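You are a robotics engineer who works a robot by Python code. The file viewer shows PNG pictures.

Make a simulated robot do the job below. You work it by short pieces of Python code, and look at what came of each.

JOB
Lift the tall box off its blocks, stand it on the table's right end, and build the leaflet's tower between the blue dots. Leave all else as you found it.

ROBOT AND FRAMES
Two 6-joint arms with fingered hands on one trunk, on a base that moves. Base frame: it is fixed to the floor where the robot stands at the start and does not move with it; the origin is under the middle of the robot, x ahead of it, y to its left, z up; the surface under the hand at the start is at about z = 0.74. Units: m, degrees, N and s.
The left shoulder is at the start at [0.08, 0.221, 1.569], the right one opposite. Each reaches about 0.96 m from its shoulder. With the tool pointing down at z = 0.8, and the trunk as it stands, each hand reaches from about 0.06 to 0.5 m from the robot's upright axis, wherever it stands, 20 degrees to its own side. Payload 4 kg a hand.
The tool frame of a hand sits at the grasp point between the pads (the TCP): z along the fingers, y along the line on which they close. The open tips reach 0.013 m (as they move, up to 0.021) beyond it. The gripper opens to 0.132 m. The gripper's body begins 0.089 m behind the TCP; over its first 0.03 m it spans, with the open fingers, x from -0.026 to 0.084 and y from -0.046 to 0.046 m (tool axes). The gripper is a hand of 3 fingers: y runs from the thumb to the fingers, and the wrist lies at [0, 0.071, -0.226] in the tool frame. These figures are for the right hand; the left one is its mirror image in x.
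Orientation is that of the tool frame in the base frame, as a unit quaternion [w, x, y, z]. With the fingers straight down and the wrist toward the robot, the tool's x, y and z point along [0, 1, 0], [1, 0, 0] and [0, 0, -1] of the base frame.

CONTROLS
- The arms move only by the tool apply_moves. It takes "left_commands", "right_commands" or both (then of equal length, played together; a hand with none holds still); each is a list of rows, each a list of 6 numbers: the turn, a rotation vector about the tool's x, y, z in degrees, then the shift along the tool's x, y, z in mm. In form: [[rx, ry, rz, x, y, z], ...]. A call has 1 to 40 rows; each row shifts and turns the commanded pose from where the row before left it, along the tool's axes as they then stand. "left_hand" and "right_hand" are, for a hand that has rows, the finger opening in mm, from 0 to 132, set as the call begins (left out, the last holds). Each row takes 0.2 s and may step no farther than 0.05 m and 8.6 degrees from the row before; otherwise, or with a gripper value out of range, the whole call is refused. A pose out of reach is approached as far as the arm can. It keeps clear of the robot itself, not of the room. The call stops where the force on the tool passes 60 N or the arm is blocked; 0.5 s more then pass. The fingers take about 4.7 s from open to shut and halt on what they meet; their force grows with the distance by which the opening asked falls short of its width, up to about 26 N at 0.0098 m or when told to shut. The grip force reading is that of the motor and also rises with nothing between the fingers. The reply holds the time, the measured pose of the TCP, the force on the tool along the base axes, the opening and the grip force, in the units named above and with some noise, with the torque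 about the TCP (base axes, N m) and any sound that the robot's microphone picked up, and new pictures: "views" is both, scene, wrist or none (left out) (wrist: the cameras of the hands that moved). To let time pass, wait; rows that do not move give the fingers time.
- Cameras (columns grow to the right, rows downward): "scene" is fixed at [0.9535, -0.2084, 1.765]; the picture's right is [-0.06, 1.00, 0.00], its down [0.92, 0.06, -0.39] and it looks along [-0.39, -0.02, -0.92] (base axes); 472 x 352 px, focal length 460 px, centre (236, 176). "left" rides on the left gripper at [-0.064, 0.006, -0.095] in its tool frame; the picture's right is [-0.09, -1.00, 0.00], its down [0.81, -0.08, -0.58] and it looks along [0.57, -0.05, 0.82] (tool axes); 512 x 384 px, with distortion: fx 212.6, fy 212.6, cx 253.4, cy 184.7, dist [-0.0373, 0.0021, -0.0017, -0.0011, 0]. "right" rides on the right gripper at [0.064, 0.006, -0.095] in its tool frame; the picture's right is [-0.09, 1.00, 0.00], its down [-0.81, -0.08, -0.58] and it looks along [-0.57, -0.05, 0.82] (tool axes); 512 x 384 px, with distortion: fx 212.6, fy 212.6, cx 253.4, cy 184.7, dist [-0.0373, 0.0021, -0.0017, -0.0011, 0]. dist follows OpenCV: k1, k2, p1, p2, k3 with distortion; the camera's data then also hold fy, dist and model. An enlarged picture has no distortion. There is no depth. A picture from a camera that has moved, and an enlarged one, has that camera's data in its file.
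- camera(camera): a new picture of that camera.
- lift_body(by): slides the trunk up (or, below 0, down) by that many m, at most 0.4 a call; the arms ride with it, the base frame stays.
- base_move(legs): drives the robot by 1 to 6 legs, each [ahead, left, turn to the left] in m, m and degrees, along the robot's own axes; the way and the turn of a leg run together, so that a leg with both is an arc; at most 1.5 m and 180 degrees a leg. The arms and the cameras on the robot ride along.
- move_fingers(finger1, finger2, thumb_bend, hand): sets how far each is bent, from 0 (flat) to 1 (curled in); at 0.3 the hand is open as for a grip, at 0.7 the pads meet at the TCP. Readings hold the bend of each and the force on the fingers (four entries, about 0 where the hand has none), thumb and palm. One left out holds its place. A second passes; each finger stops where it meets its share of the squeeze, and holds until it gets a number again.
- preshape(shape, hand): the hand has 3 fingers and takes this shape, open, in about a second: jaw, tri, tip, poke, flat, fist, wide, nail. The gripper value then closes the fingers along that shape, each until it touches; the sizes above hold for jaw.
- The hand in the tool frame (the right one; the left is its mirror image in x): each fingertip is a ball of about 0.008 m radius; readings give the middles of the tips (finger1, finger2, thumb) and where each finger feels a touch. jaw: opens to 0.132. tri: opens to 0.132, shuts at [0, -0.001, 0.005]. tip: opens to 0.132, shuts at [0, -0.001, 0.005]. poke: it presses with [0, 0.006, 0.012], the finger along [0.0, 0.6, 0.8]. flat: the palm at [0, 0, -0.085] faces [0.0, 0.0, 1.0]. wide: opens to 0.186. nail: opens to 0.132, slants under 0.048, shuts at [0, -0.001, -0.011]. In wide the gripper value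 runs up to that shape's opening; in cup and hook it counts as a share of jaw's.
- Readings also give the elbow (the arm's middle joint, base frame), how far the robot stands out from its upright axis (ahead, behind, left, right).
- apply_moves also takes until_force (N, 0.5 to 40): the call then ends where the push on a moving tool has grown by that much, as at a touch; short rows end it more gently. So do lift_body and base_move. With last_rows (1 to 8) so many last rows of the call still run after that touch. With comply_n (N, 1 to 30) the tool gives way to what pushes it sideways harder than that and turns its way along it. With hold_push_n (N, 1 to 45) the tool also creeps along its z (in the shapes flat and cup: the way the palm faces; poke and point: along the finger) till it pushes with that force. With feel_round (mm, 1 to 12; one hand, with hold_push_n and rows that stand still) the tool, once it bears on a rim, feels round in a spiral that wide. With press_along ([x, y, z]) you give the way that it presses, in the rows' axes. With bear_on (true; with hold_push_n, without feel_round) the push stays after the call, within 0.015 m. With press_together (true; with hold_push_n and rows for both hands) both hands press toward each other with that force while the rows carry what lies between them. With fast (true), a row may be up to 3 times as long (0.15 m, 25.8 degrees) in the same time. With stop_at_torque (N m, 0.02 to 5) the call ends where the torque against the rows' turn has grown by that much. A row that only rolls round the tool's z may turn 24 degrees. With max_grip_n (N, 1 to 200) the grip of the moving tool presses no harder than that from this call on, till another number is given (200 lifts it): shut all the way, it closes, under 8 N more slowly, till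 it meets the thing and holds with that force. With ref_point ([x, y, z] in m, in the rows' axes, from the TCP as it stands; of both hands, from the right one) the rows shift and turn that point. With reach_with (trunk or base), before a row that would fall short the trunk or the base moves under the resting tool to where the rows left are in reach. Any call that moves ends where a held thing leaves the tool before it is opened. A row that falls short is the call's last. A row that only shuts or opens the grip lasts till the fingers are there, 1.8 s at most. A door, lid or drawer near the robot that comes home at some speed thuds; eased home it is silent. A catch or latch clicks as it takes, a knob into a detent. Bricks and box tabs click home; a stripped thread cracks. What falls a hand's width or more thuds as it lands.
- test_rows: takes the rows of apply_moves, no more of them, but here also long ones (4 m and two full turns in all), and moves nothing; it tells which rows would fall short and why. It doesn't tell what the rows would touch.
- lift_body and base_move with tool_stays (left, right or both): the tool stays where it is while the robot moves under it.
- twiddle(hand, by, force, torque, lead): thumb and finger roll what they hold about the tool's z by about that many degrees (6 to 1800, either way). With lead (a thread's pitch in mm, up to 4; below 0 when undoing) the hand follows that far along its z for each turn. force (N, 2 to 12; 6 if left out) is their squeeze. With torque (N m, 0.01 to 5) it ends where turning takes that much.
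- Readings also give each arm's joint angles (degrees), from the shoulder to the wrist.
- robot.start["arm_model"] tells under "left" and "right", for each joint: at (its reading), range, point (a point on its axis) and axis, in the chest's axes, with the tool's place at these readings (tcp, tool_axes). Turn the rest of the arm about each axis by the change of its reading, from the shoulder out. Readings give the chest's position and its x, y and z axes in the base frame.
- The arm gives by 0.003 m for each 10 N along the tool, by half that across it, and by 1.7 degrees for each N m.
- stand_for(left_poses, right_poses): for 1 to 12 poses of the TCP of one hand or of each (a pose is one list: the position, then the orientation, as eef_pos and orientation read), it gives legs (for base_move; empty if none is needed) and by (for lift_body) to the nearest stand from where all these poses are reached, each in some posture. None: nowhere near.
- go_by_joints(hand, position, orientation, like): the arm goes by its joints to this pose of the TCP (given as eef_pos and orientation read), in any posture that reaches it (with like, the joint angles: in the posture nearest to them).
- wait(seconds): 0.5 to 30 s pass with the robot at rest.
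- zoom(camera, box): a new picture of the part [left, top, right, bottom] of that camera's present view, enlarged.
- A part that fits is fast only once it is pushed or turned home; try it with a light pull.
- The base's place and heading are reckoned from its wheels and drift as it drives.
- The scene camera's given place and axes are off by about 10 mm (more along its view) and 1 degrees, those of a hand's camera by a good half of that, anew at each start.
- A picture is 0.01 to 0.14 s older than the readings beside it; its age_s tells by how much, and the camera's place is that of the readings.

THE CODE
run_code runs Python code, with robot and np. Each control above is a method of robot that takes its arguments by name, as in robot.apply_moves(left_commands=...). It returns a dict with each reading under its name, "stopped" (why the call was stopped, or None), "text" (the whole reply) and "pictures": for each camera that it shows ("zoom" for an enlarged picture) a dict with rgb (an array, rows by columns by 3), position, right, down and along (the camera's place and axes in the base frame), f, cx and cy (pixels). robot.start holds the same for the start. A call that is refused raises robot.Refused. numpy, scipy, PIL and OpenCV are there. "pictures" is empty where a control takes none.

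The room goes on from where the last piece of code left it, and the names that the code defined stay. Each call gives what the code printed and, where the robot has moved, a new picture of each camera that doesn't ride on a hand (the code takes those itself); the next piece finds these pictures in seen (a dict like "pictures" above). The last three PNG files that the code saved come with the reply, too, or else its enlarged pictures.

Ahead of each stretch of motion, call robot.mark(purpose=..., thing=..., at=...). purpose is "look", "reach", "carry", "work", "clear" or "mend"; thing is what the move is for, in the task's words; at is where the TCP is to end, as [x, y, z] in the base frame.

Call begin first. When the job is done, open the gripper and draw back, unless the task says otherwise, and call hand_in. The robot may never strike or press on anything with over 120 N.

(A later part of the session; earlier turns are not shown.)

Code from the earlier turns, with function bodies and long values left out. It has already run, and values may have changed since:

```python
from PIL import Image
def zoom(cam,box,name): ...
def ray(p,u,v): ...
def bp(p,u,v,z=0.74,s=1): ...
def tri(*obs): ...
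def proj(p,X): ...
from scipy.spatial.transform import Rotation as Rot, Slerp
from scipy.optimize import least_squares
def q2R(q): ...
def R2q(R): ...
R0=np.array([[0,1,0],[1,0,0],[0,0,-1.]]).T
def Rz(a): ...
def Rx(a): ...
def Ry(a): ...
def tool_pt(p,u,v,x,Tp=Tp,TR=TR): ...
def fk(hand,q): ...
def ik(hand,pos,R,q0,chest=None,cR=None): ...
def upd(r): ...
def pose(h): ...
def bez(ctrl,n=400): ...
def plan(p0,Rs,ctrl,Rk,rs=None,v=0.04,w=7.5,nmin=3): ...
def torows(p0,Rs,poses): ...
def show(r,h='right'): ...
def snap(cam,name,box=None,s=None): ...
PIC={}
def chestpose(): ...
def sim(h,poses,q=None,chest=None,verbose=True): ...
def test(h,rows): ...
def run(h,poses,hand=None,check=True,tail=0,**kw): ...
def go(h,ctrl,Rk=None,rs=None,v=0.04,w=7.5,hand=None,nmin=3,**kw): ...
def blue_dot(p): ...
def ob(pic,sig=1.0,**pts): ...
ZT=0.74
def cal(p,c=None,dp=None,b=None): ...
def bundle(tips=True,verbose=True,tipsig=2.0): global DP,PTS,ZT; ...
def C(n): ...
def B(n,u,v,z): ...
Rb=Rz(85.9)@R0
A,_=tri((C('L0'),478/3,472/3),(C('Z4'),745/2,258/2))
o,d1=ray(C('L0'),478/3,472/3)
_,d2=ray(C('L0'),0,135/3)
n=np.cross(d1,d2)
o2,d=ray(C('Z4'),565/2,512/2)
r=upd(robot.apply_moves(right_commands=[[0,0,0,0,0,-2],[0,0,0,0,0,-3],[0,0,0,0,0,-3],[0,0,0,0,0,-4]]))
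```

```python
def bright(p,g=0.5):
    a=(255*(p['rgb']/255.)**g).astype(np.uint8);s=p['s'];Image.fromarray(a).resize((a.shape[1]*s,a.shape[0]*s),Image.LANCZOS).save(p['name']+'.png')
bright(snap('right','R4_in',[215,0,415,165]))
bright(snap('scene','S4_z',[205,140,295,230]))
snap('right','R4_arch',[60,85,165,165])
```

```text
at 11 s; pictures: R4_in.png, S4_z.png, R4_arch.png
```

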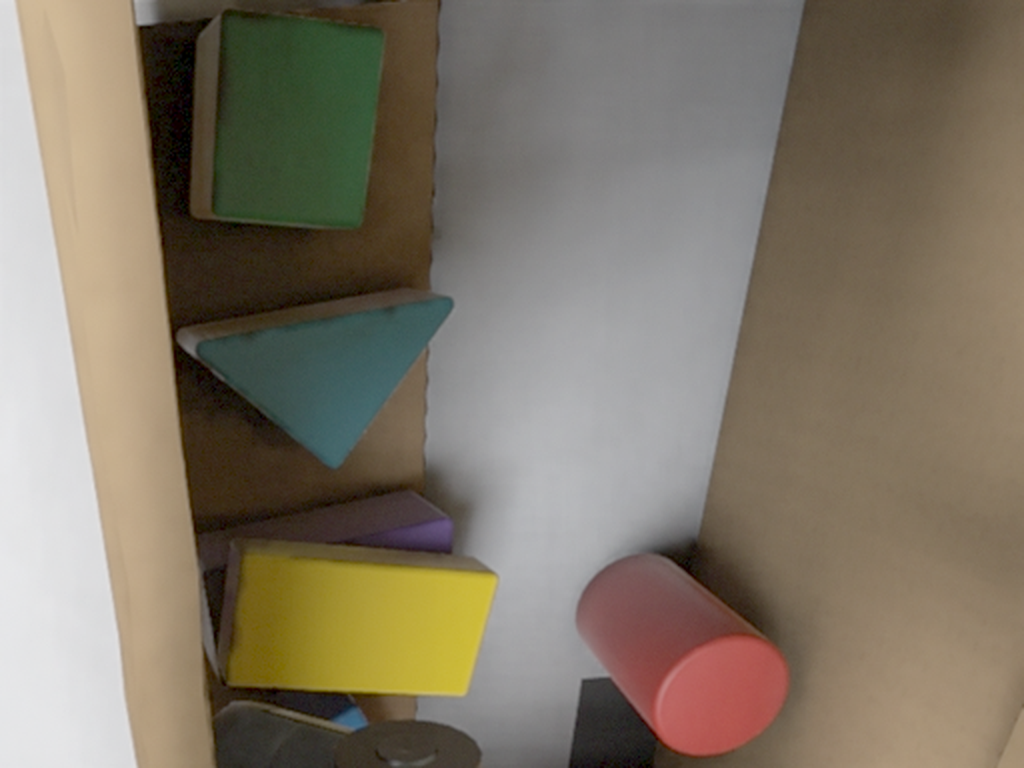

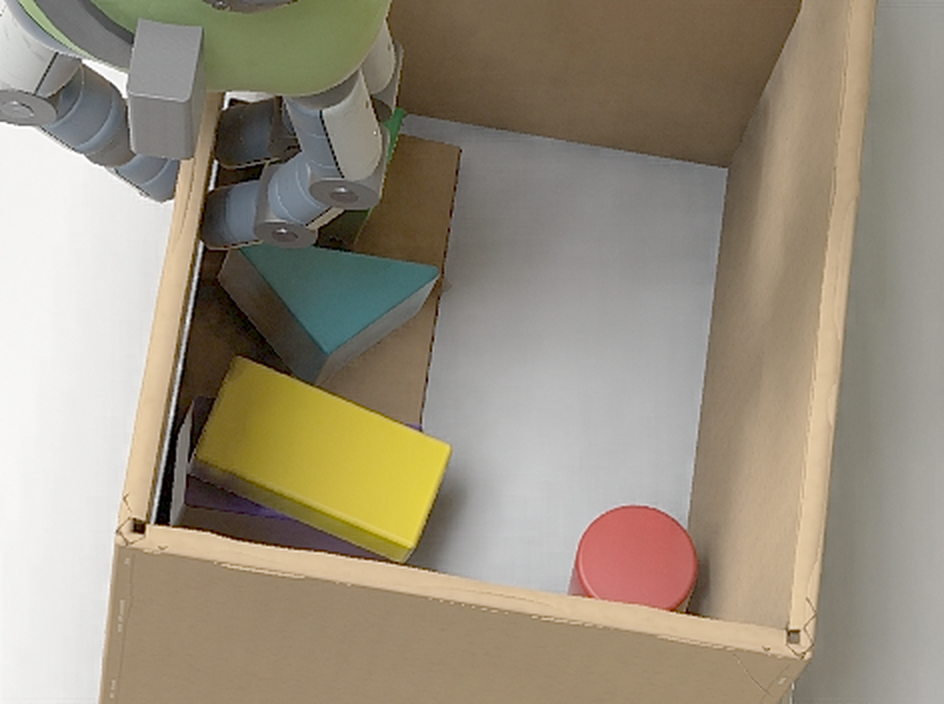

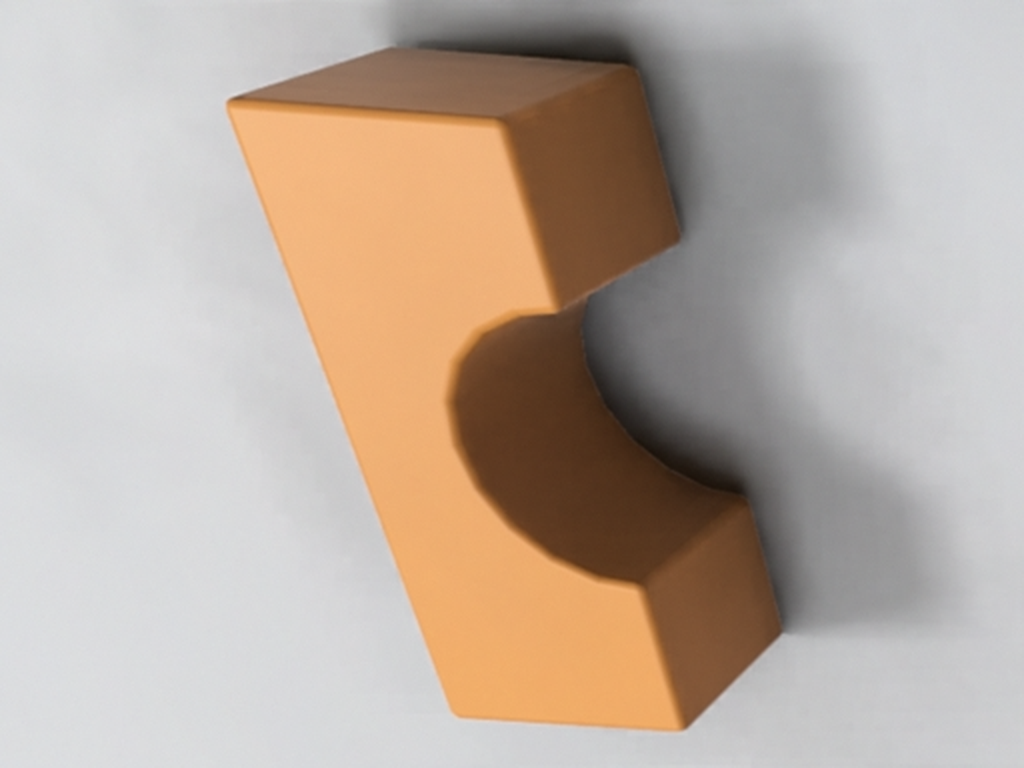

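```python
ob('R4_arch',1.5,a1=(226,102),a2=(503,120),a3=(685,732),a4=(453,716),a5=(559,312),a6=(645,584),T_a2=(637,65),T_a3=(785,630))
bundle(True,False)
def T(*a):
    return tri(*[(C(n),u/PIC[n]['s'],v/PIC[n]['s']) for n,u,v in a])
Y=[T(('R4_in',*a),('S4_z',*b)) for a,b in [((243,555),(237,355)),((497,574),(452,444)),((466,695),(414,549)),((226,686),(194,456))]]
for y in Y:print(y)
Yp=np.array([y[0] for y in Y]);n=np.linalg.svd(Yp-Yp.mean(0))[2][2];print('flap normal',n,np.degrees(np.arccos(abs(n[2]))))
print('flap tip',B('S4_z',461,147,ZT+.003),B('S4_z',421,425,ZT+.003),B('R4_in',438,0,ZT+.003),B('R4_in',424,490,ZT+.003))
print('left wall foot',B('R4_in',805,0,ZT),B('R4_in',697,540,ZT),B('S4_z',727,168,ZT))
print('cyl',T(('R4_in',722,693),('S4_z',637,561)))
a=T(('R4',783,988),('S4_in',227,481));b=T(('R4',1390,897),('S4_in',658,553));print(a,b)
a=T(('R3',771,990),('S3_in',223,491));b=T(('R3',1412,943),('S3_in',653,556));print(a,b)
```

```text
cost 10.035153136870612 right [ 0.0022 -0.0034 -0.0088  0.      0.0032 -0.0001] [0.0006 0.0006 0.001  0.0021 0.0034 0.0042] 
scene [ 0.0004  0.0022 -0.0038  0.0011  0.0176 -0.0139] ZT 0.7388650475574609 0.00277121770594446 {}
(array([ 0.5767, -0.2501,  0.8026]), [0.0003, 0.0003])
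(array([ 0.5952, -0.1865,  0.7917]), [0.0004, 0.0004])
(array([ 0.628 , -0.1952,  0.7923]), [0.0001, 0.0001])
(array([ 0.6092, -0.2595,  0.8045]), [0.0002, 0.0002])
flap normal [0.0103 0.1746 0.9846] 10.071470927492022
flap tip [ 0.4772 -0.1882  0.7419] [ 0.5712 -0.1948  0.7419] [ 0.4768 -0.1891  0.7419] [ 0.585  -0.1964  0.7419]
left wall foot [ 0.49   -0.1044  0.7389] [ 0.6141 -0.1135  0.7389] [ 0.4763 -0.1042  0.7389]
cyl (array([ 0.6311, -0.1323,  0.806 ]), [0.0002, 0.0002])
(array([ 0.6888, -0.2674,  0.9629]), [0.0002, 0.0002]) (array([ 0.701 , -0.1022,  0.9506]), [0.0005, 0.0005])
(array([ 0.6892, -0.2693,  0.9518]), [0.0002, 0.0002]) (array([ 0.7023, -0.1038,  0.9512]), [0.0001, 0.0001])
at 11 s; pictures: none, as the robot has not moved
```

```python
eh=Rz(-4.1)@[1,0,0];eu=Rz(-4.1)@[0,1,0];ez=np.array([0,0,1.])
def Rh(a): return Rot.from_rotvec(eh*np.radians(a)).as_matrix()
p0,Rs=pose('right');G0=p0+Rs@[0,0,0.004]
poses=[(G0-Rh(a)@Rs@[0,0,0.004],Rh(a)@Rs) for a in (1,2.5,4,5.5,7,8)]
r=run('right',poses)
snap('right','R5');snap('scene','S5_in',[195,110,315,255])
```

```text
6 rows
t 12.3 stopped None
  eef_pos [0.5741, -0.2589, 0.9307]
  orientation [0.0, 0.034, 0.997, 0.071]
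  contact_force [0.9, 0.0, -1.9]
  wrist_torque [-0.07, -0.02, 0.01]
  opening 0.0049
  grasp_force 26.0
  finger forces [12.8, 12.9, 0.0, 0.0, 26.2, 0.1]
  fingertips [[0.012, 0.0073, 0.0055], [-0.0121, 0.0064, 0.0052], [-0.0002, -0.0105, 0.0019]]
  joint angles [-0.1, 18.5, 0.0, 68.0, -31.7, -89.0, -84.8]
  elbow [0.2341, -0.2193, 1.224]
  chest [0.0045, -0.0014, 1.5685] base [0.0002, -0.0002, -0.0]
  + right_touch [[0.0121, 0.003, 0.0039], [-0.0129, 0.002, 0.0037], [0.0, -0.0048, 0.0039]]
  + right joints allow a turn about the tool's z of [260.0, -80.0]
at 12 s; pictures: scene, R5.png, S5_in.png
```

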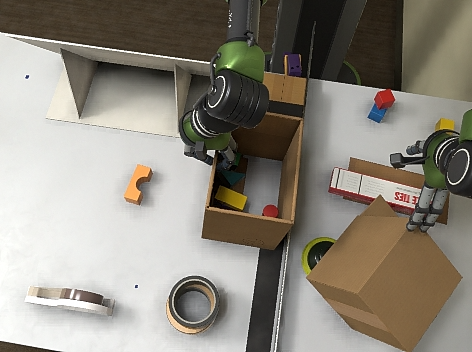

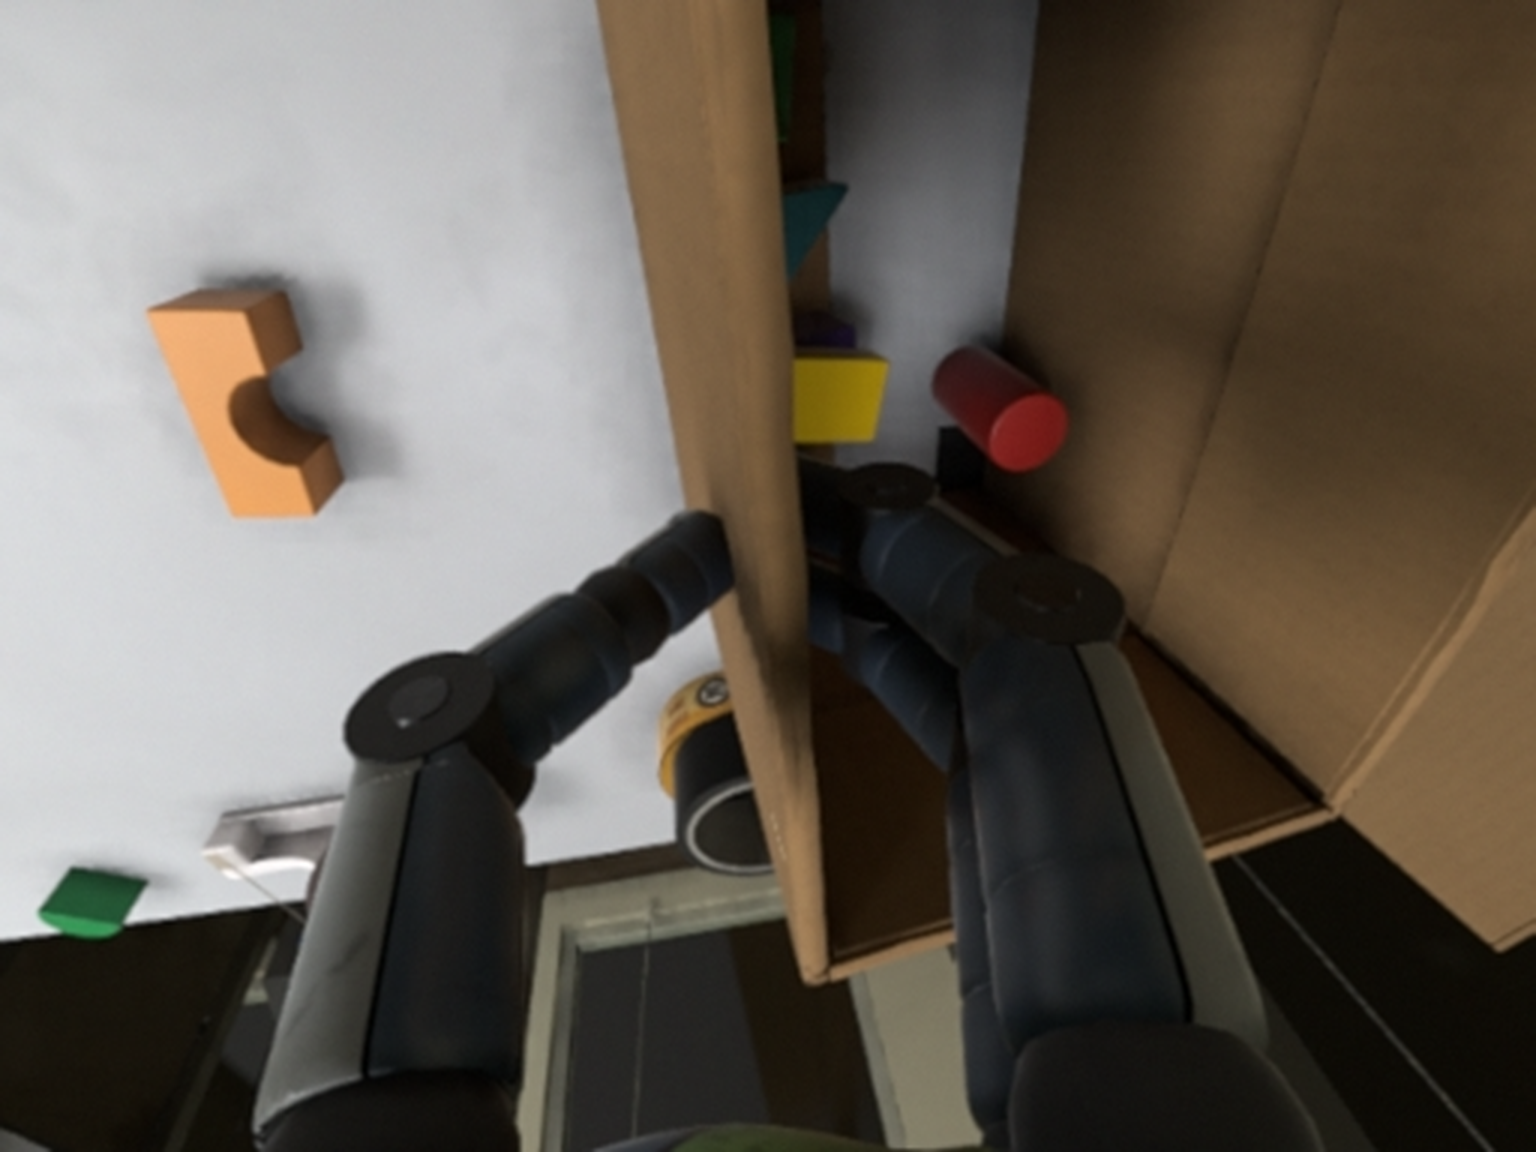

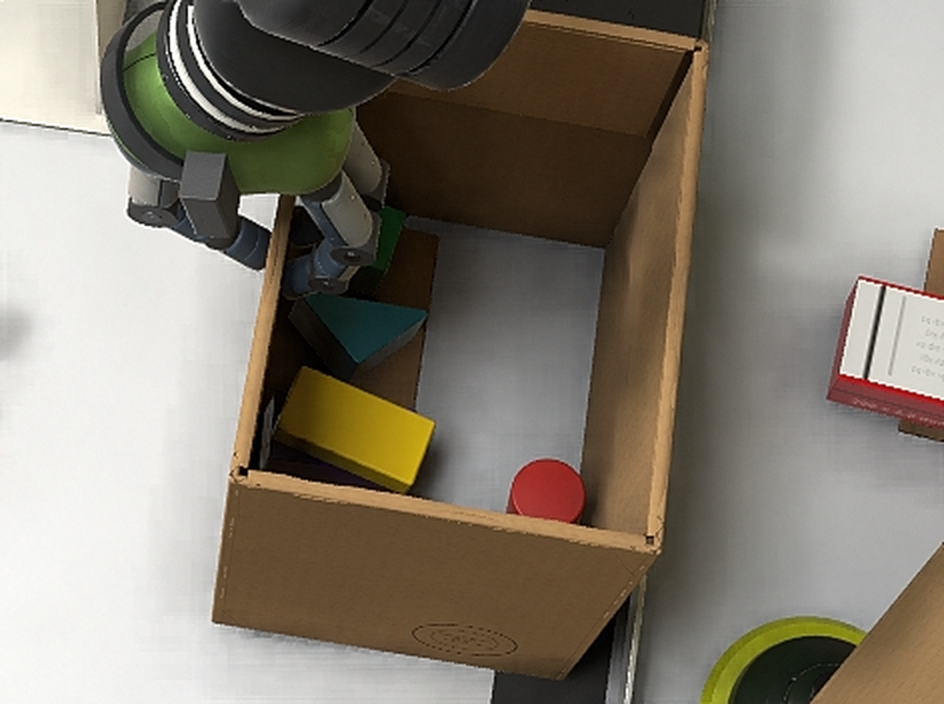

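```python
def roll(da,du=0,dw=0,n=8,**kw):
    p0,Rs=pose('right');G=p0+Rs@[0,0,0.004]
    sp=np.minimum(1,np.minimum(np.arange(1,n+1),np.arange(n,0,-1))/2.0);s=np.cumsum(sp)/sp.sum()
    return run('right',[(G+eu*du*t+ez*dw*t-Rh(da*t)@Rs@[0,0,0.004],Rh(da*t)@Rs) for t in s],**kw)
r=roll(12,du=0.005,n=7,tail=2)
snap('right','R6');snap('scene','S6_in',[195,110,315,255])
```

```text
9 rows
t 14.2 stopped None
  eef_pos [0.574, -0.2537, 0.9306]
  orientation [0.008, 0.033, 0.984, 0.175]
  contact_force [0.4, -0.4, -1.8]
  wrist_torque [-0.14, 0.0, -0.02]
  opening 0.0048
  grasp_force 25.8
  finger forces [14.0, 13.6, 0.0, 0.0, 27.8, 0.0]
  fingertips [[0.0121, 0.0082, 0.005], [-0.0122, 0.008, 0.0046], [0.0008, -0.0089, 0.0024]]
  joint angles [5.1, 17.9, 0.0, 69.4, -19.9, -86.6, -90.1]
  elbow [0.2294, -0.235, 1.2239]
  chest [0.0045, -0.0015, 1.5685] base [0.0002, -0.0002, -0.0]
  + left_mean force [-0.04, 0.37, 0.34]
  + right_mean force [-0.1, -0.05, -1.57]
  + right_touch [[0.0115, 0.0031, 0.0022], [-0.0115, 0.0037, 0.0027], [-0.0002, -0.0044, 0.0036]]
  + right joints allow a turn about the tool's z of [270.0, -70.0]
at 14 s; pictures: scene, R6.png, S6_in.png
```

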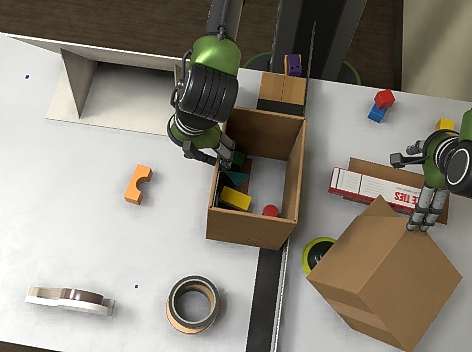

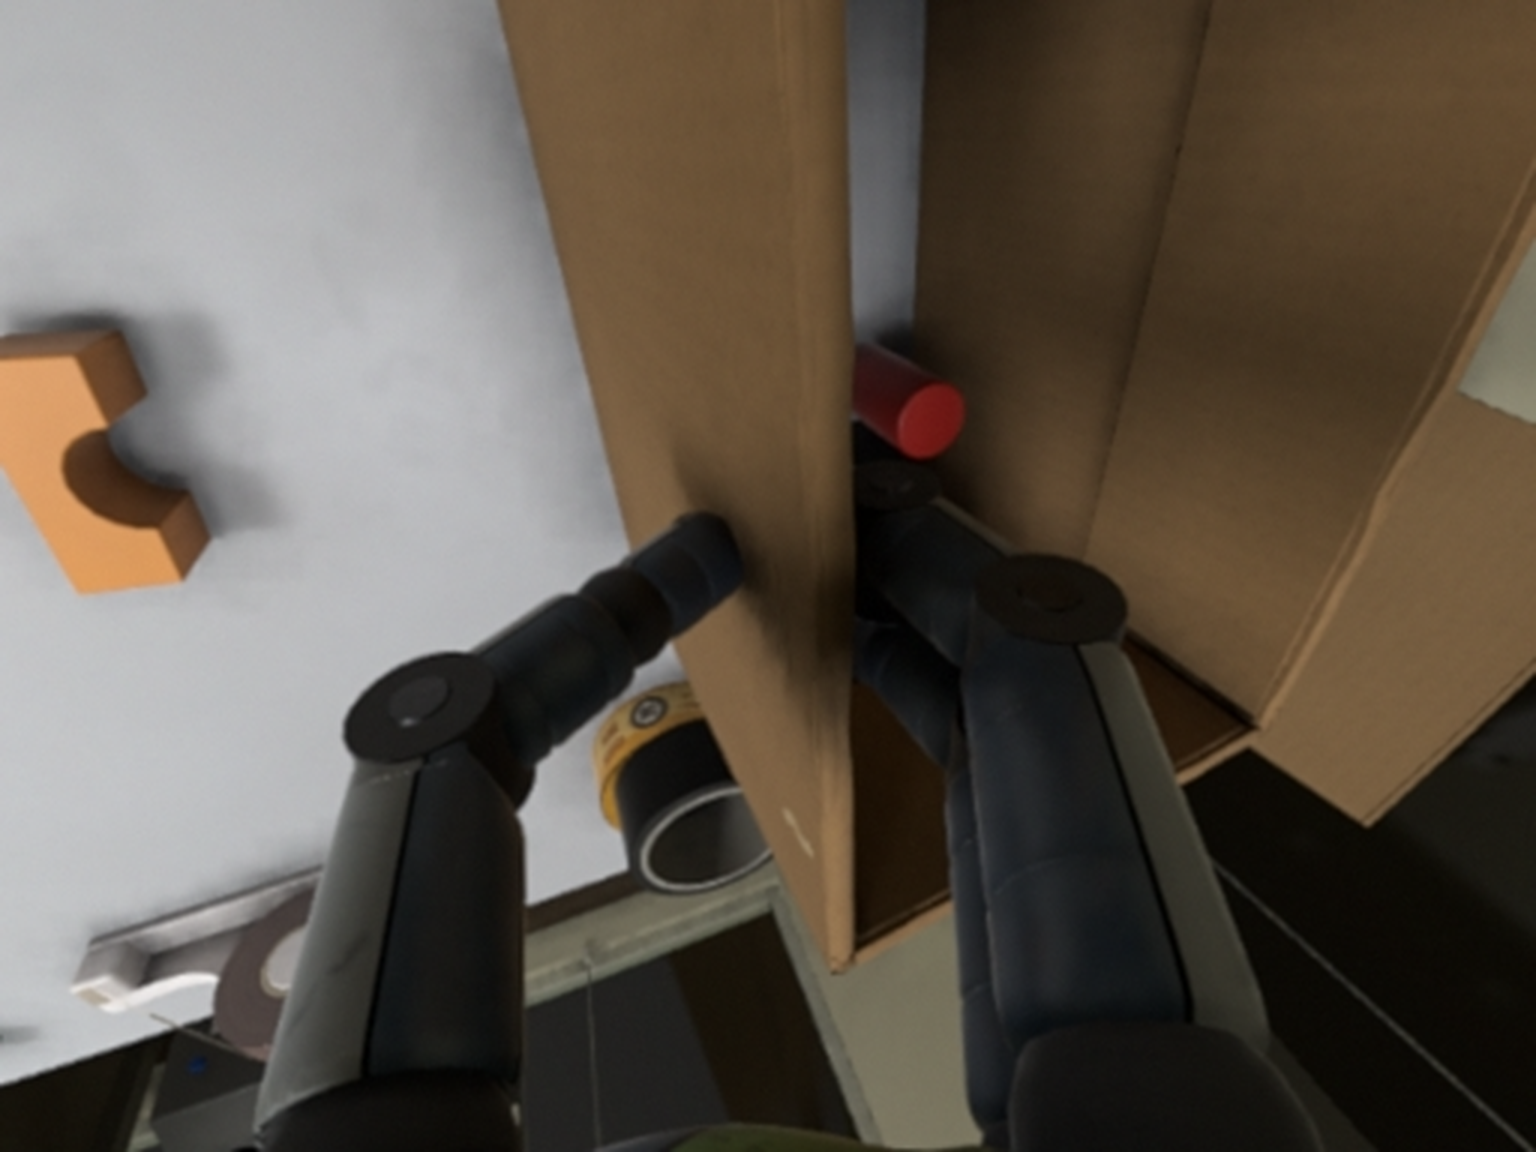

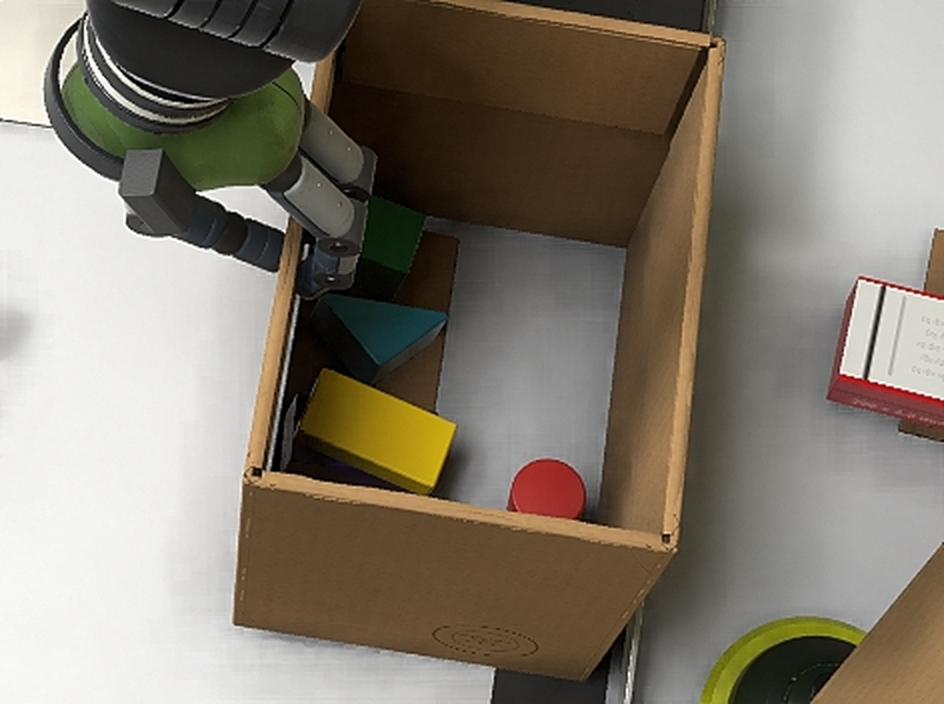

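```python
BL,BW,BH=0.2255,0.167,0.212
BC=dict(tfr=(BL/2,0,BH),tfl=(BL/2,BW,BH),tnl=(-BL/2,BW,BH),tnr=(-BL/2,0,BH),bfr=(BL/2,0,0),bfl=(BL/2,BW,0),bnl=(-BL/2,BW,0),bnr=(-BL/2,0,0))
O0=np.array([0.5762,-0.2622,ZT])
def boxfit(obs,x0=None):
    def f(x):
        R=Rot.from_euler('ZXY',x[3:],degrees=True).as_matrix()
        return np.concatenate([(proj(C(n),x[:3]+R@BC[k])[0]-np.array(uv)/PIC[n]['s']) for n,k,uv in obs])
    s=least_squares(f,np.r_[O0,-4,0,0] if x0 is None else x0);x=s.x
    print('box origin',x[:3],'h,u,w',np.array([eh,eu,ez])@(x[:3]-O0),'yaw,tilt,pitch',x[3:].round(1),'res',np.abs(s.fun).max().round(1));return x
boxfit([('R3','tfr',(771,990)),('R3','tfl',(1412,943)),('S3_in','tfr',(223,491)),('S3_in','tfl',(653,556)),('S3_in','tnl',(705,41)),('S3_in','bfr',(241,634)),('S3_in','bfl',(592,686))])
boxfit([('R6','tfr',(832,972)),('R6','tfl',(1268,732)),('S6_in','tfr',(244,480)),('S6_in','tfl',(677,551)),('S6_in','tnl',(725,39)),('S6_in','bfr',(234,624)),('S6_in','bfl',(585,680))])
def tip(phi0,phi1,da,du,dw,n,**kw):
    p0,Rs=pose('right');G=p0+Rs@[0,0,0.004];H=G-Rh(phi0)@ez*0.174
    sp=np.minimum(1,np.minimum(np.arange(1,n+1),np.arange(n,0,-1))/2.0);s=np.cumsum(sp)/sp.sum()
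    return run('right',[(H+eu*du*t+ez*dw*t+Rh(phi0+(phi1-phi0)*t)@ez*0.174-Rh(da*t)@Rs@[0,0,0.004],Rh(da*t)@Rs) for t in s],**kw)
r=tip(-3.3,8.7,13.5,0.005,0.006,8)
snap('right','R7');snap('scene','S7_in',[180,100,310,255])
```

```text
box origin [ 0.5766 -0.262   0.7398] h,u,w [0.0004 0.0003 0.0009] yaw,tilt,pitch [-4.2 -0.1  0.2] res 1.1
box origin [ 0.5758 -0.2651  0.7521] h,u,w [-0.0001 -0.0029  0.0132] yaw,tilt,pitch [-4.1 -3.3 -0.2] res 1.7
8 rows
t 16.2 stopped None
  eef_pos [0.5749, -0.286, 0.9337]
  orientation [0.01, 0.033, 0.957, 0.287]
  contact_force [0.0, 0.2, -0.8]
  wrist_torque [-0.13, -0.02, 0.03]
  opening 0.0049
  grasp_force 26.2
  finger forces [13.9, 14.5, 0.0, 0.1, 28.7, 0.1]
  fingertips [[0.0121, 0.0082, 0.005], [-0.0122, 0.008, 0.0046], [-0.0002, -0.0106, 0.0027]]
  joint angles [14.9, 20.1, 0.0, 65.1, -6.5, -83.8, -100.4]
  elbow [0.2397, -0.2603, 1.2324]
  chest [0.006, -0.0007, 1.5682] base [0.0002, -0.0002, -0.0]
  + right_touch [[0.0121, 0.0032, 0.0033], [-0.0125, 0.0031, 0.0028], [0.0002, -0.004, 0.0038]]
  + right joints allow a turn about the tool's z of [70.0, -60.0]
at 16 s; pictures: scene, R7.png, S7_in.png
```

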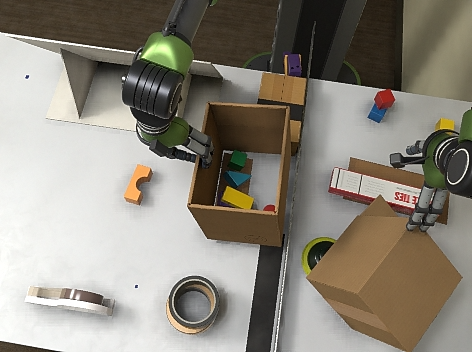

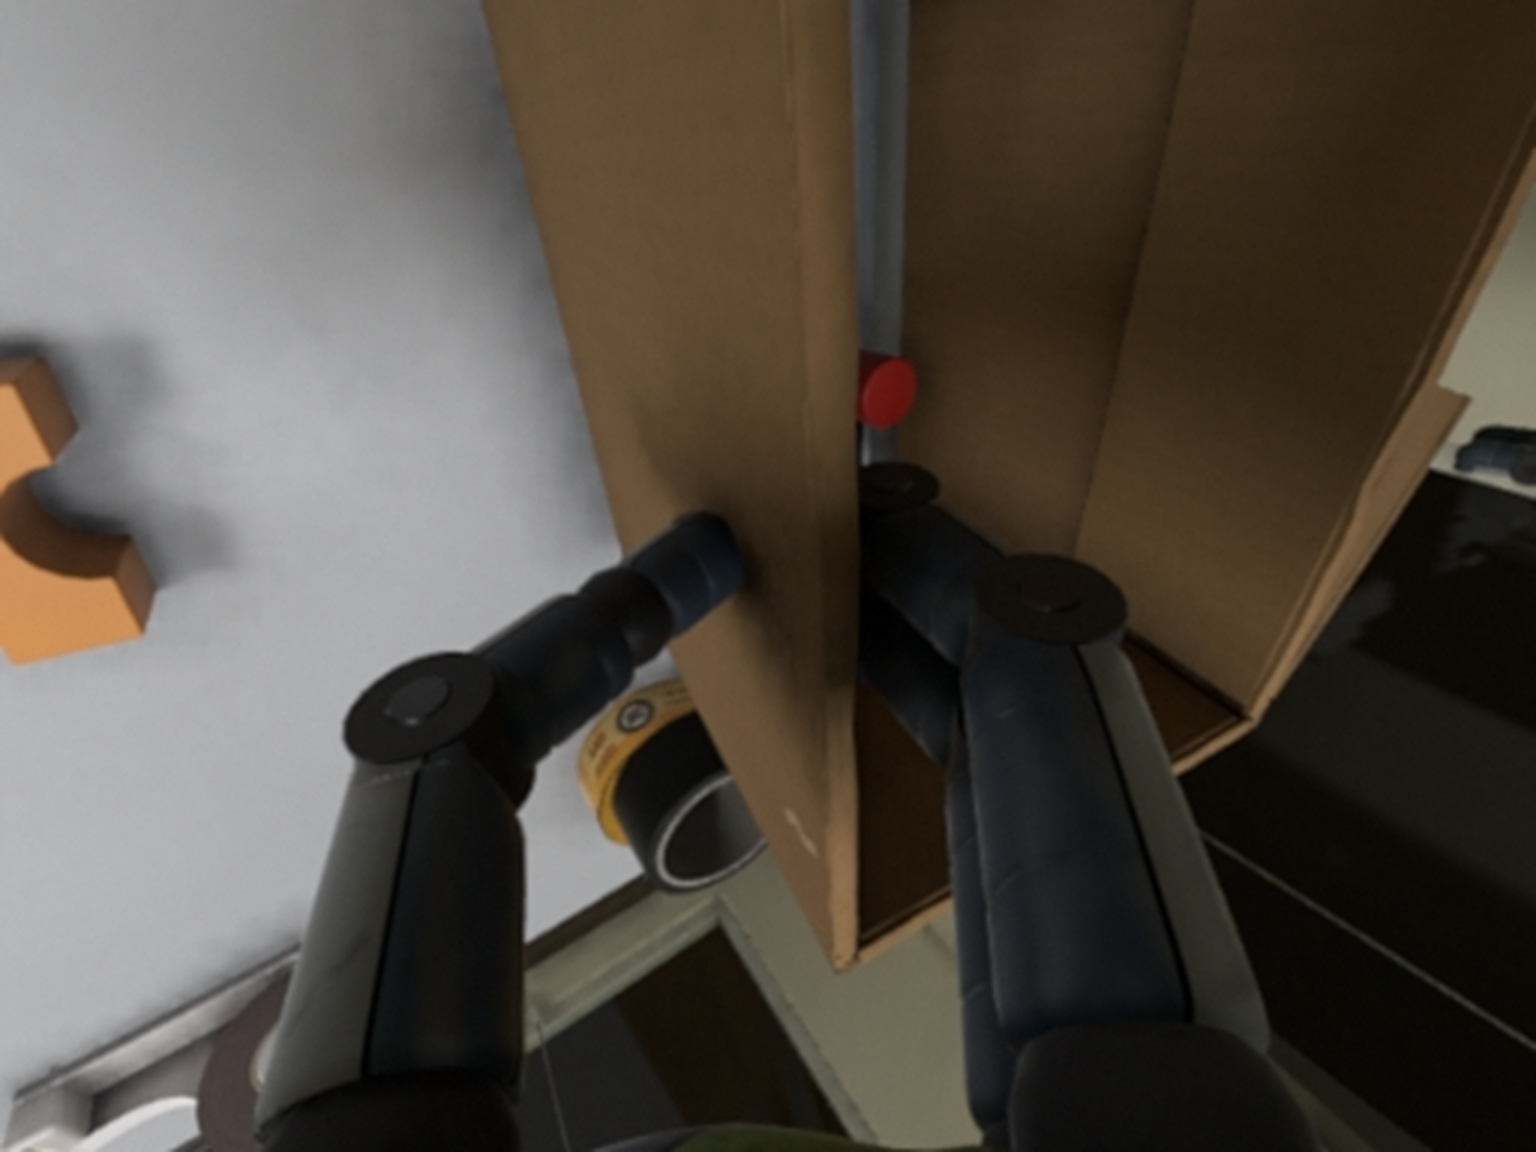

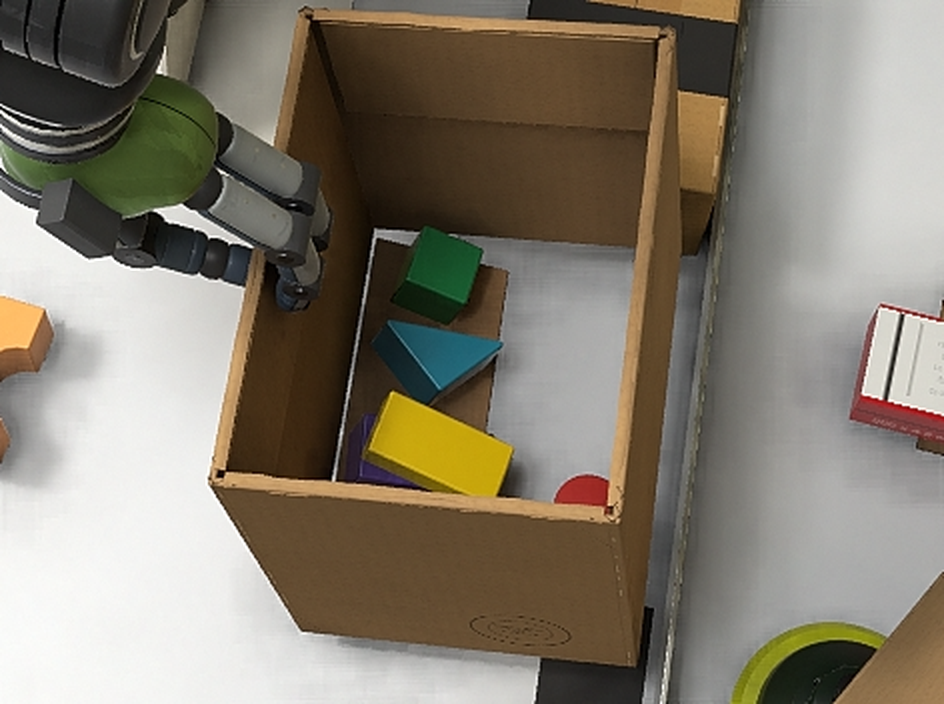

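```python
x=boxfit([('R7','tfr',(838,970)),('R7','tfl',(1256,722)),('S7_in','tfr',(208,482)),('S7_in','tfl',(620,523)),('S7_in','tnl',(675,26)),('S7_in','tnr',(301,7)),('S7_in','bfr',(302,631)),('S7_in','bfl',(637,667))])
hh=np.array([eh,eu,ez])@(x[:3]-O0)
r=tip(x[4],19,19-x[4]+0.5,0.002-hh[1],0.024-hh[2],7)
snap('right','R8');snap('scene','S8_in',[165,100,305,255])
```

```text
box origin [ 0.5768 -0.2608  0.7568] h,u,w [0.0005 0.0014 0.018 ] yaw,tilt,pitch [-4.2  8.5 -0. ] res 1.4
7 rows
t 18.9 stopped None
  eef_pos [0.5694, -0.316, 0.9314]
  orientation [0.014, 0.034, 0.924, 0.38]
  contact_force [0.8, -0.3, -1.7]
  wrist_torque [-0.19, -0.01, -0.01]
  opening 0.0043
  grasp_force 25.8
  finger forces [13.6, 14.4, 0.0, 0.0, 28.7, 0.1]
  fingertips [[0.0116, 0.0068, 0.0044], [-0.0124, 0.0078, 0.0048], [-0.0002, -0.0106, 0.0027]]
  joint angles [22.9, 24.6, 0.0, 55.0, 4.5, -81.0, -109.6]
  elbow [0.2556, -0.296, 1.2415]
  chest [0.0059, -0.0008, 1.5682] base [0.0002, -0.0002, -0.0]
  + right_touch [[0.0118, 0.0038, 0.0031], [-0.0106, 0.0029, 0.0029], [0.0001, -0.0048, 0.0048]]
  + right joints allow a turn about the tool's z of [40.0, -50.0]
at 19 s; pictures: scene, R8.png, S8_in.png
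```

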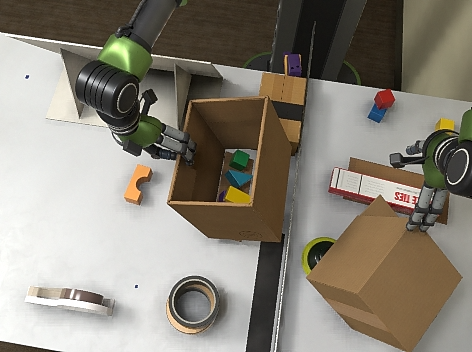

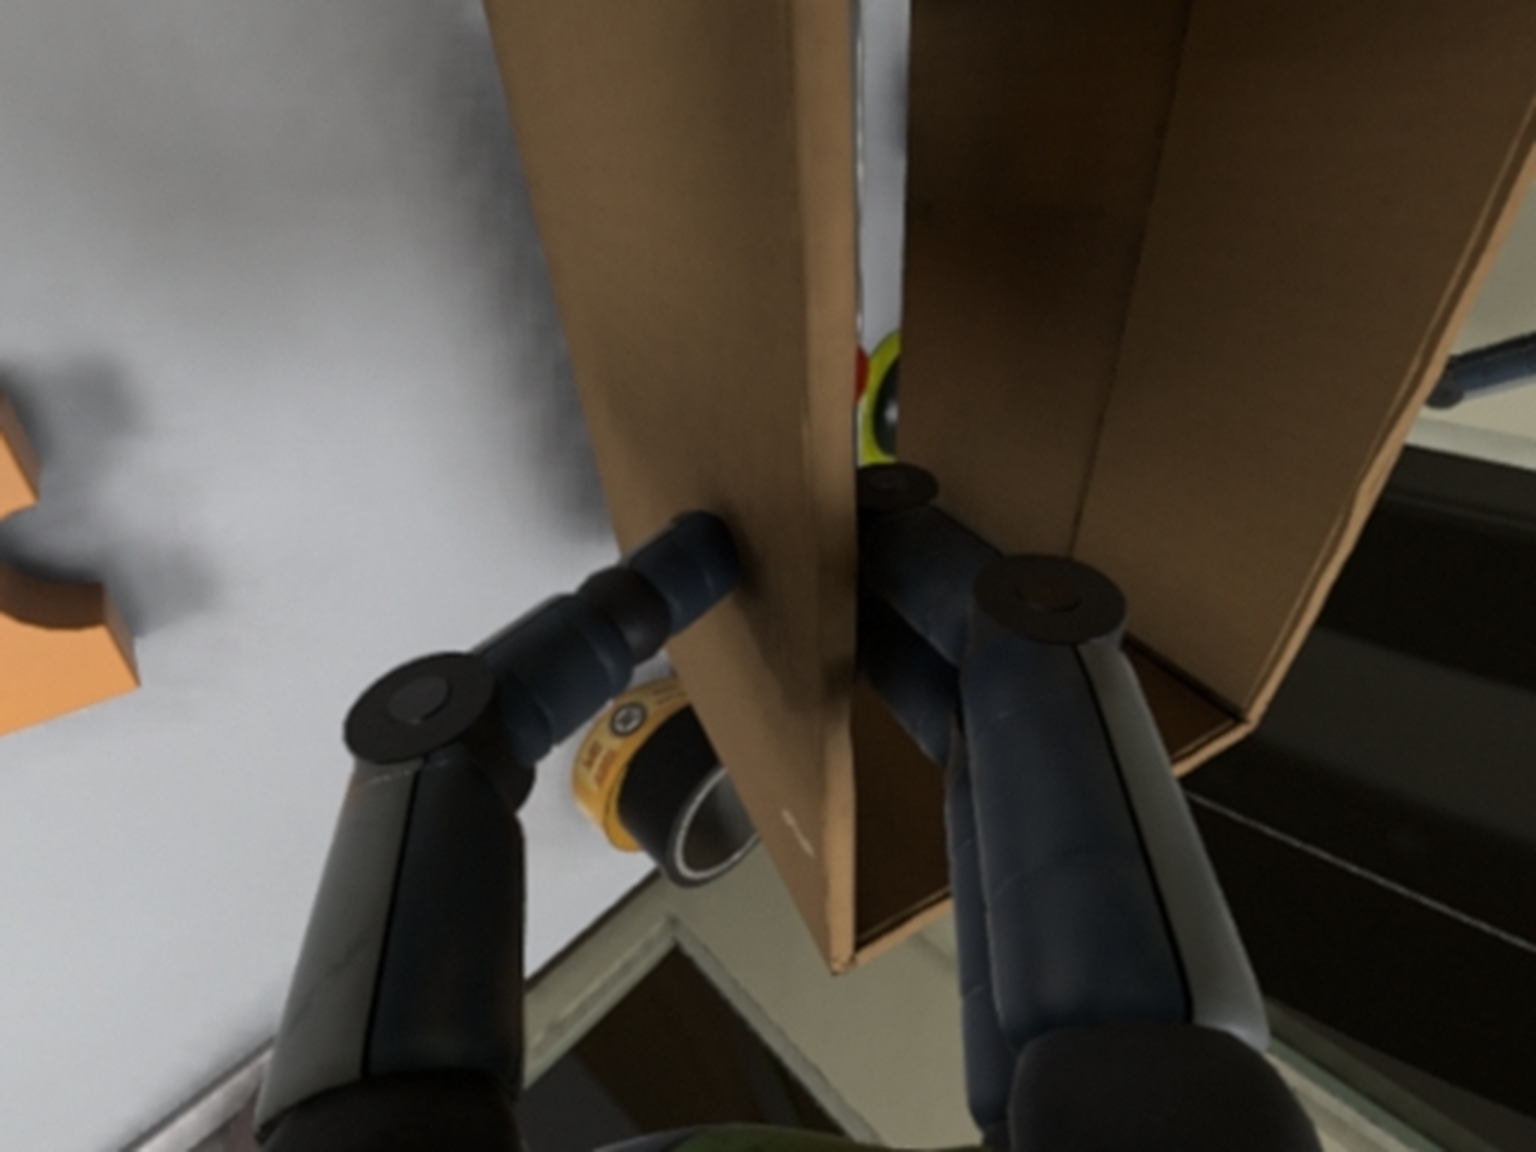

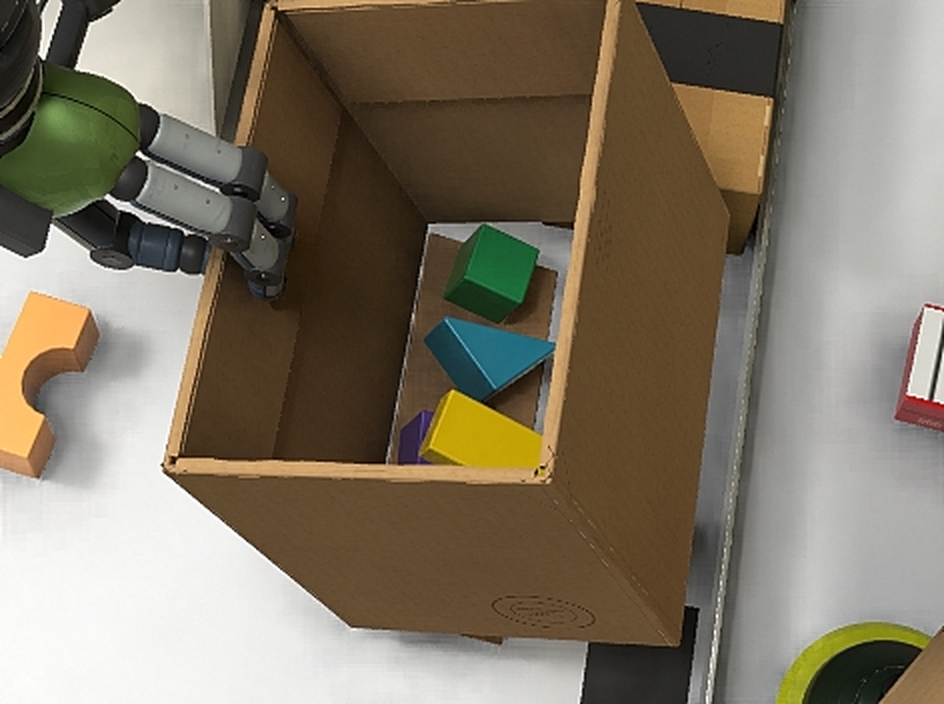

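```python
x=boxfit([('R8','tfr',(835,973)),('R8','tfl',(1255,725)),('S8_in','tfr',(162,471)),('S8_in','tfl',(550,484)),('S8_in','bnl',(730,218)),('S8_in','bfr',(352,627)),('S8_in','bfl',(680,646))])
p0,Rs=pose('right');Rbox=Rot.from_euler('ZXY',x[3:],degrees=True).as_matrix();BOXT=(Rs.T@(x[:3]-p0),Rs.T@Rbox)
robot.mark(purpose='carry',thing='tall box',at=[float(v) for v in p0-eu*0.11+ez*0.03])
r=go('right',[p0-eu*0.02+eh*0.002,p0-eu*0.035+ez*0.010+eh*0.003],v=0.007)
snap('right','R9');snap('scene','S9_in',[165,100,305,255])
```

```text
box origin [ 0.5768 -0.2575  0.7617] h,u,w [0.0002 0.0048 0.0229] yaw,tilt,pitch [-4.6 19.8 -0. ] res 0.8
8 rows
t 20.8 stopped None
  eef_pos [0.5696, -0.3517, 0.9432]
  orientation [0.014, 0.034, 0.924, 0.381]
  contact_force [0.0, -1.1, -1.0]
  wrist_torque [-0.15, 0.0, -0.01]
  opening 0.0043
  grasp_force 26.2
  finger forces [13.3, 14.4, 0.0, 0.0, 28.3, 0.0]
  fingertips [[0.0116, 0.0068, 0.0044], [-0.0124, 0.0078, 0.0048], [-0.0002, -0.0106, 0.0027]]
  joint angles [26.5, 27.2, 0.0, 52.6, 4.5, -81.5, -113.2]
  elbow [0.2639, -0.3101, 1.249]
  chest [0.0059, -0.0009, 1.5682] base [0.0002, -0.0002, -0.0]
  + right_touch [[0.0125, 0.0022, 0.0029], [-0.0111, 0.0022, 0.0025], [-0.0014, -0.0048, 0.0043]]
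  + right joints allow a turn about the tool's z of [30.0, -50.0]
at 21 s; pictures: scene, R9.png, S9_in.png
```

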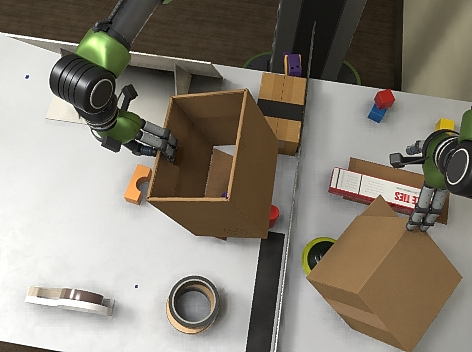

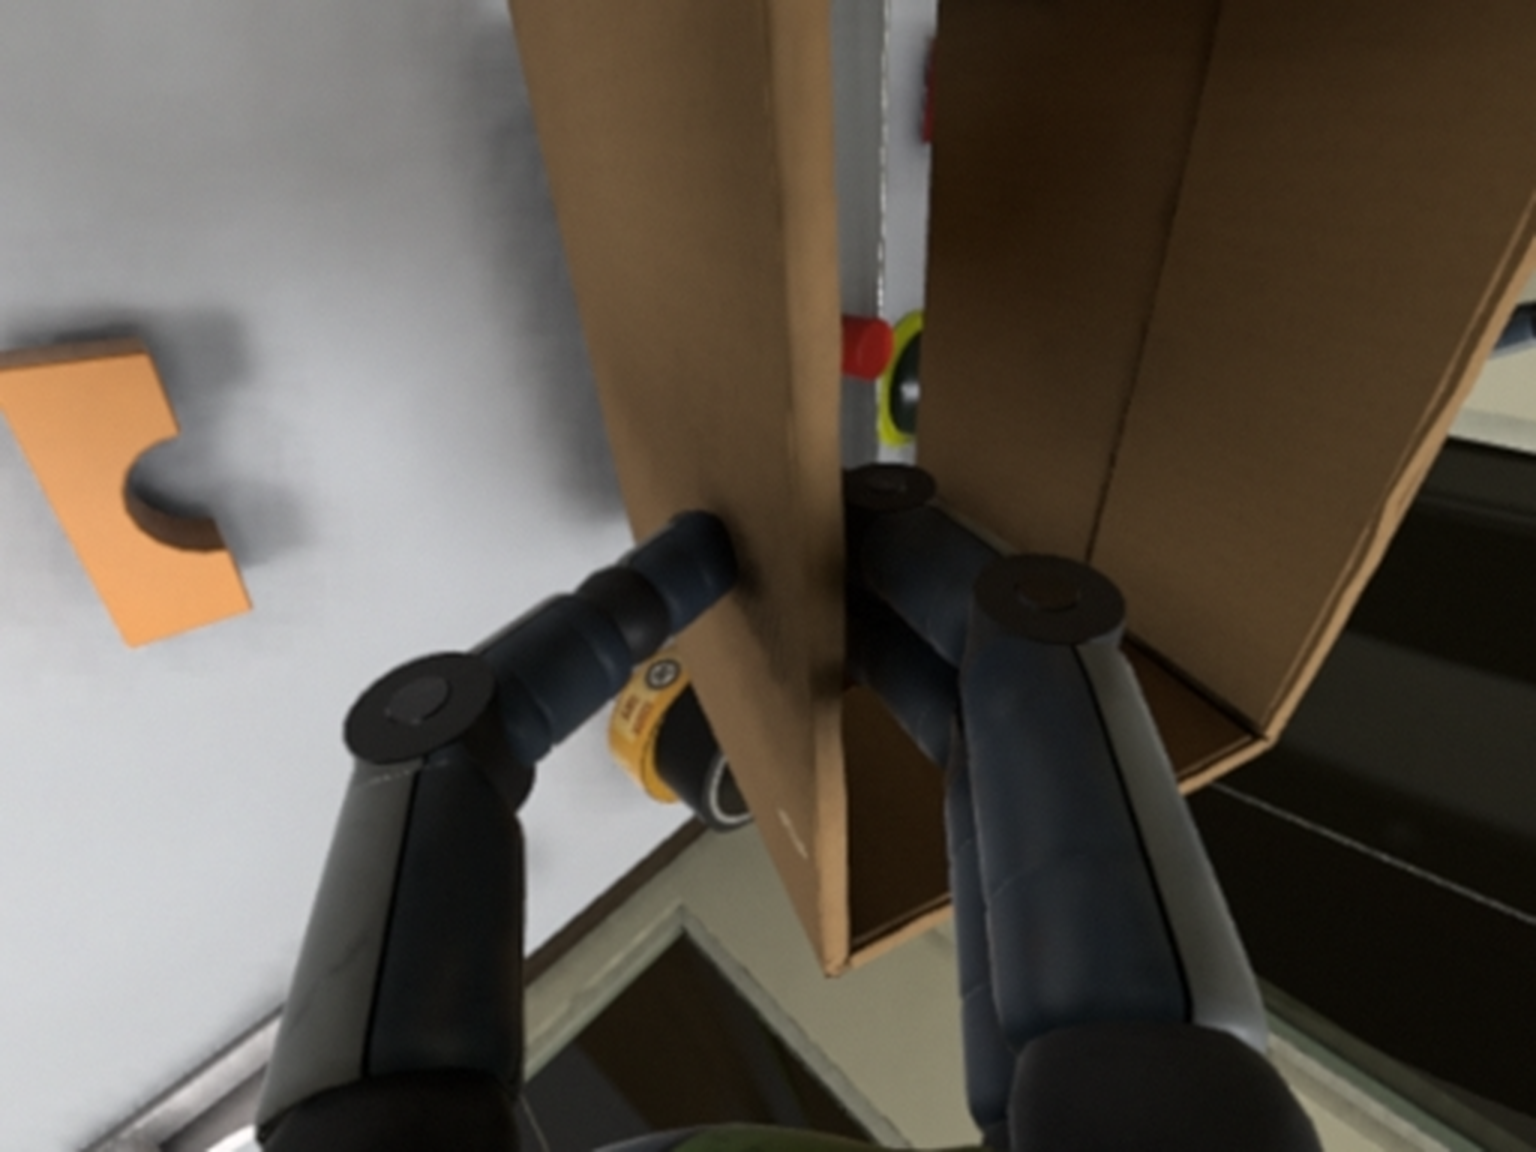

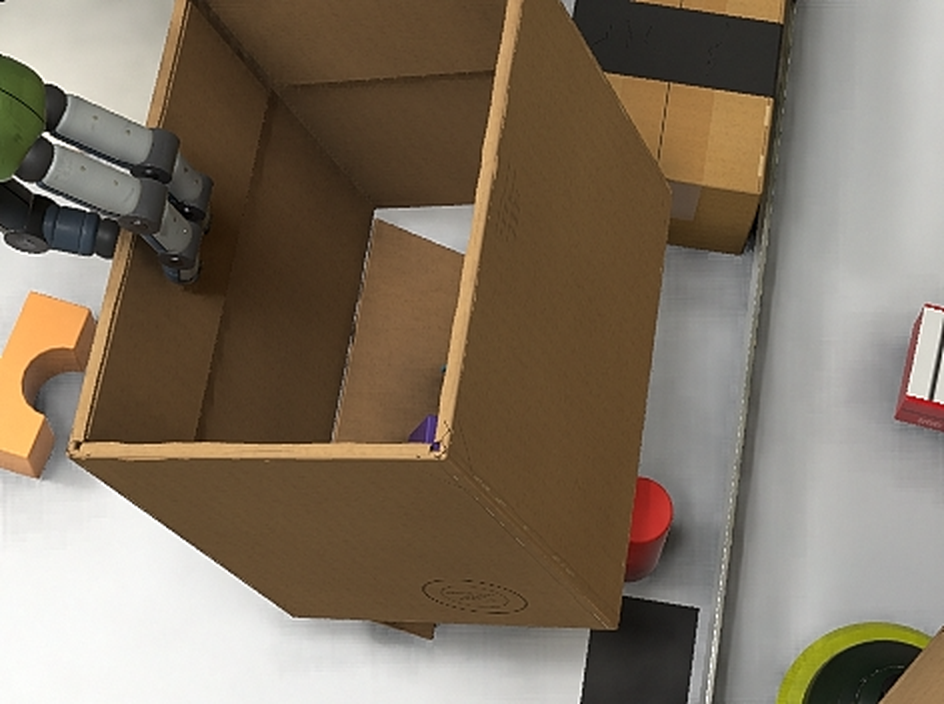

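```python
p0,Rs=pose('right')
r=go('right',[p0-eu*0.055+eh*0.003],v=0.009)
snap('right','R10');snap('scene','S10_in',[150,100,305,255])
```

```text
9 rows
t 23.1 stopped None
  eef_pos [0.5698, -0.4072, 0.9435]
  orientation [0.014, 0.034, 0.924, 0.381]
  contact_force [0.8, 0.3, -1.7]
  wrist_torque [-0.1, 0.04, -0.01]
  opening 0.003
  grasp_force 26.3
  finger forces [13.1, 13.2, 0.0, 0.0, 26.7, 0.0]
  fingertips [[0.0117, 0.0057, 0.0053], [-0.0123, 0.0064, 0.0049], [0.0004, -0.0108, 0.0034]]
  joint angles [31.5, 34.0, 0.0, 41.2, 4.4, -77.2, -118.6]
  elbow [0.2872, -0.3448, 1.2792]
  chest [0.006, -0.0012, 1.5682] base [0.0002, -0.0002, -0.0]
  + right_touch [[0.0126, 0.0007, 0.0033], [-0.0112, 0.0022, 0.0029], [0.0, -0.0057, 0.0045]]
  + right joints allow a turn about the tool's z of [20.0, -50.0]
at 23 s; pictures: scene, R10.png, S10_in.png
```

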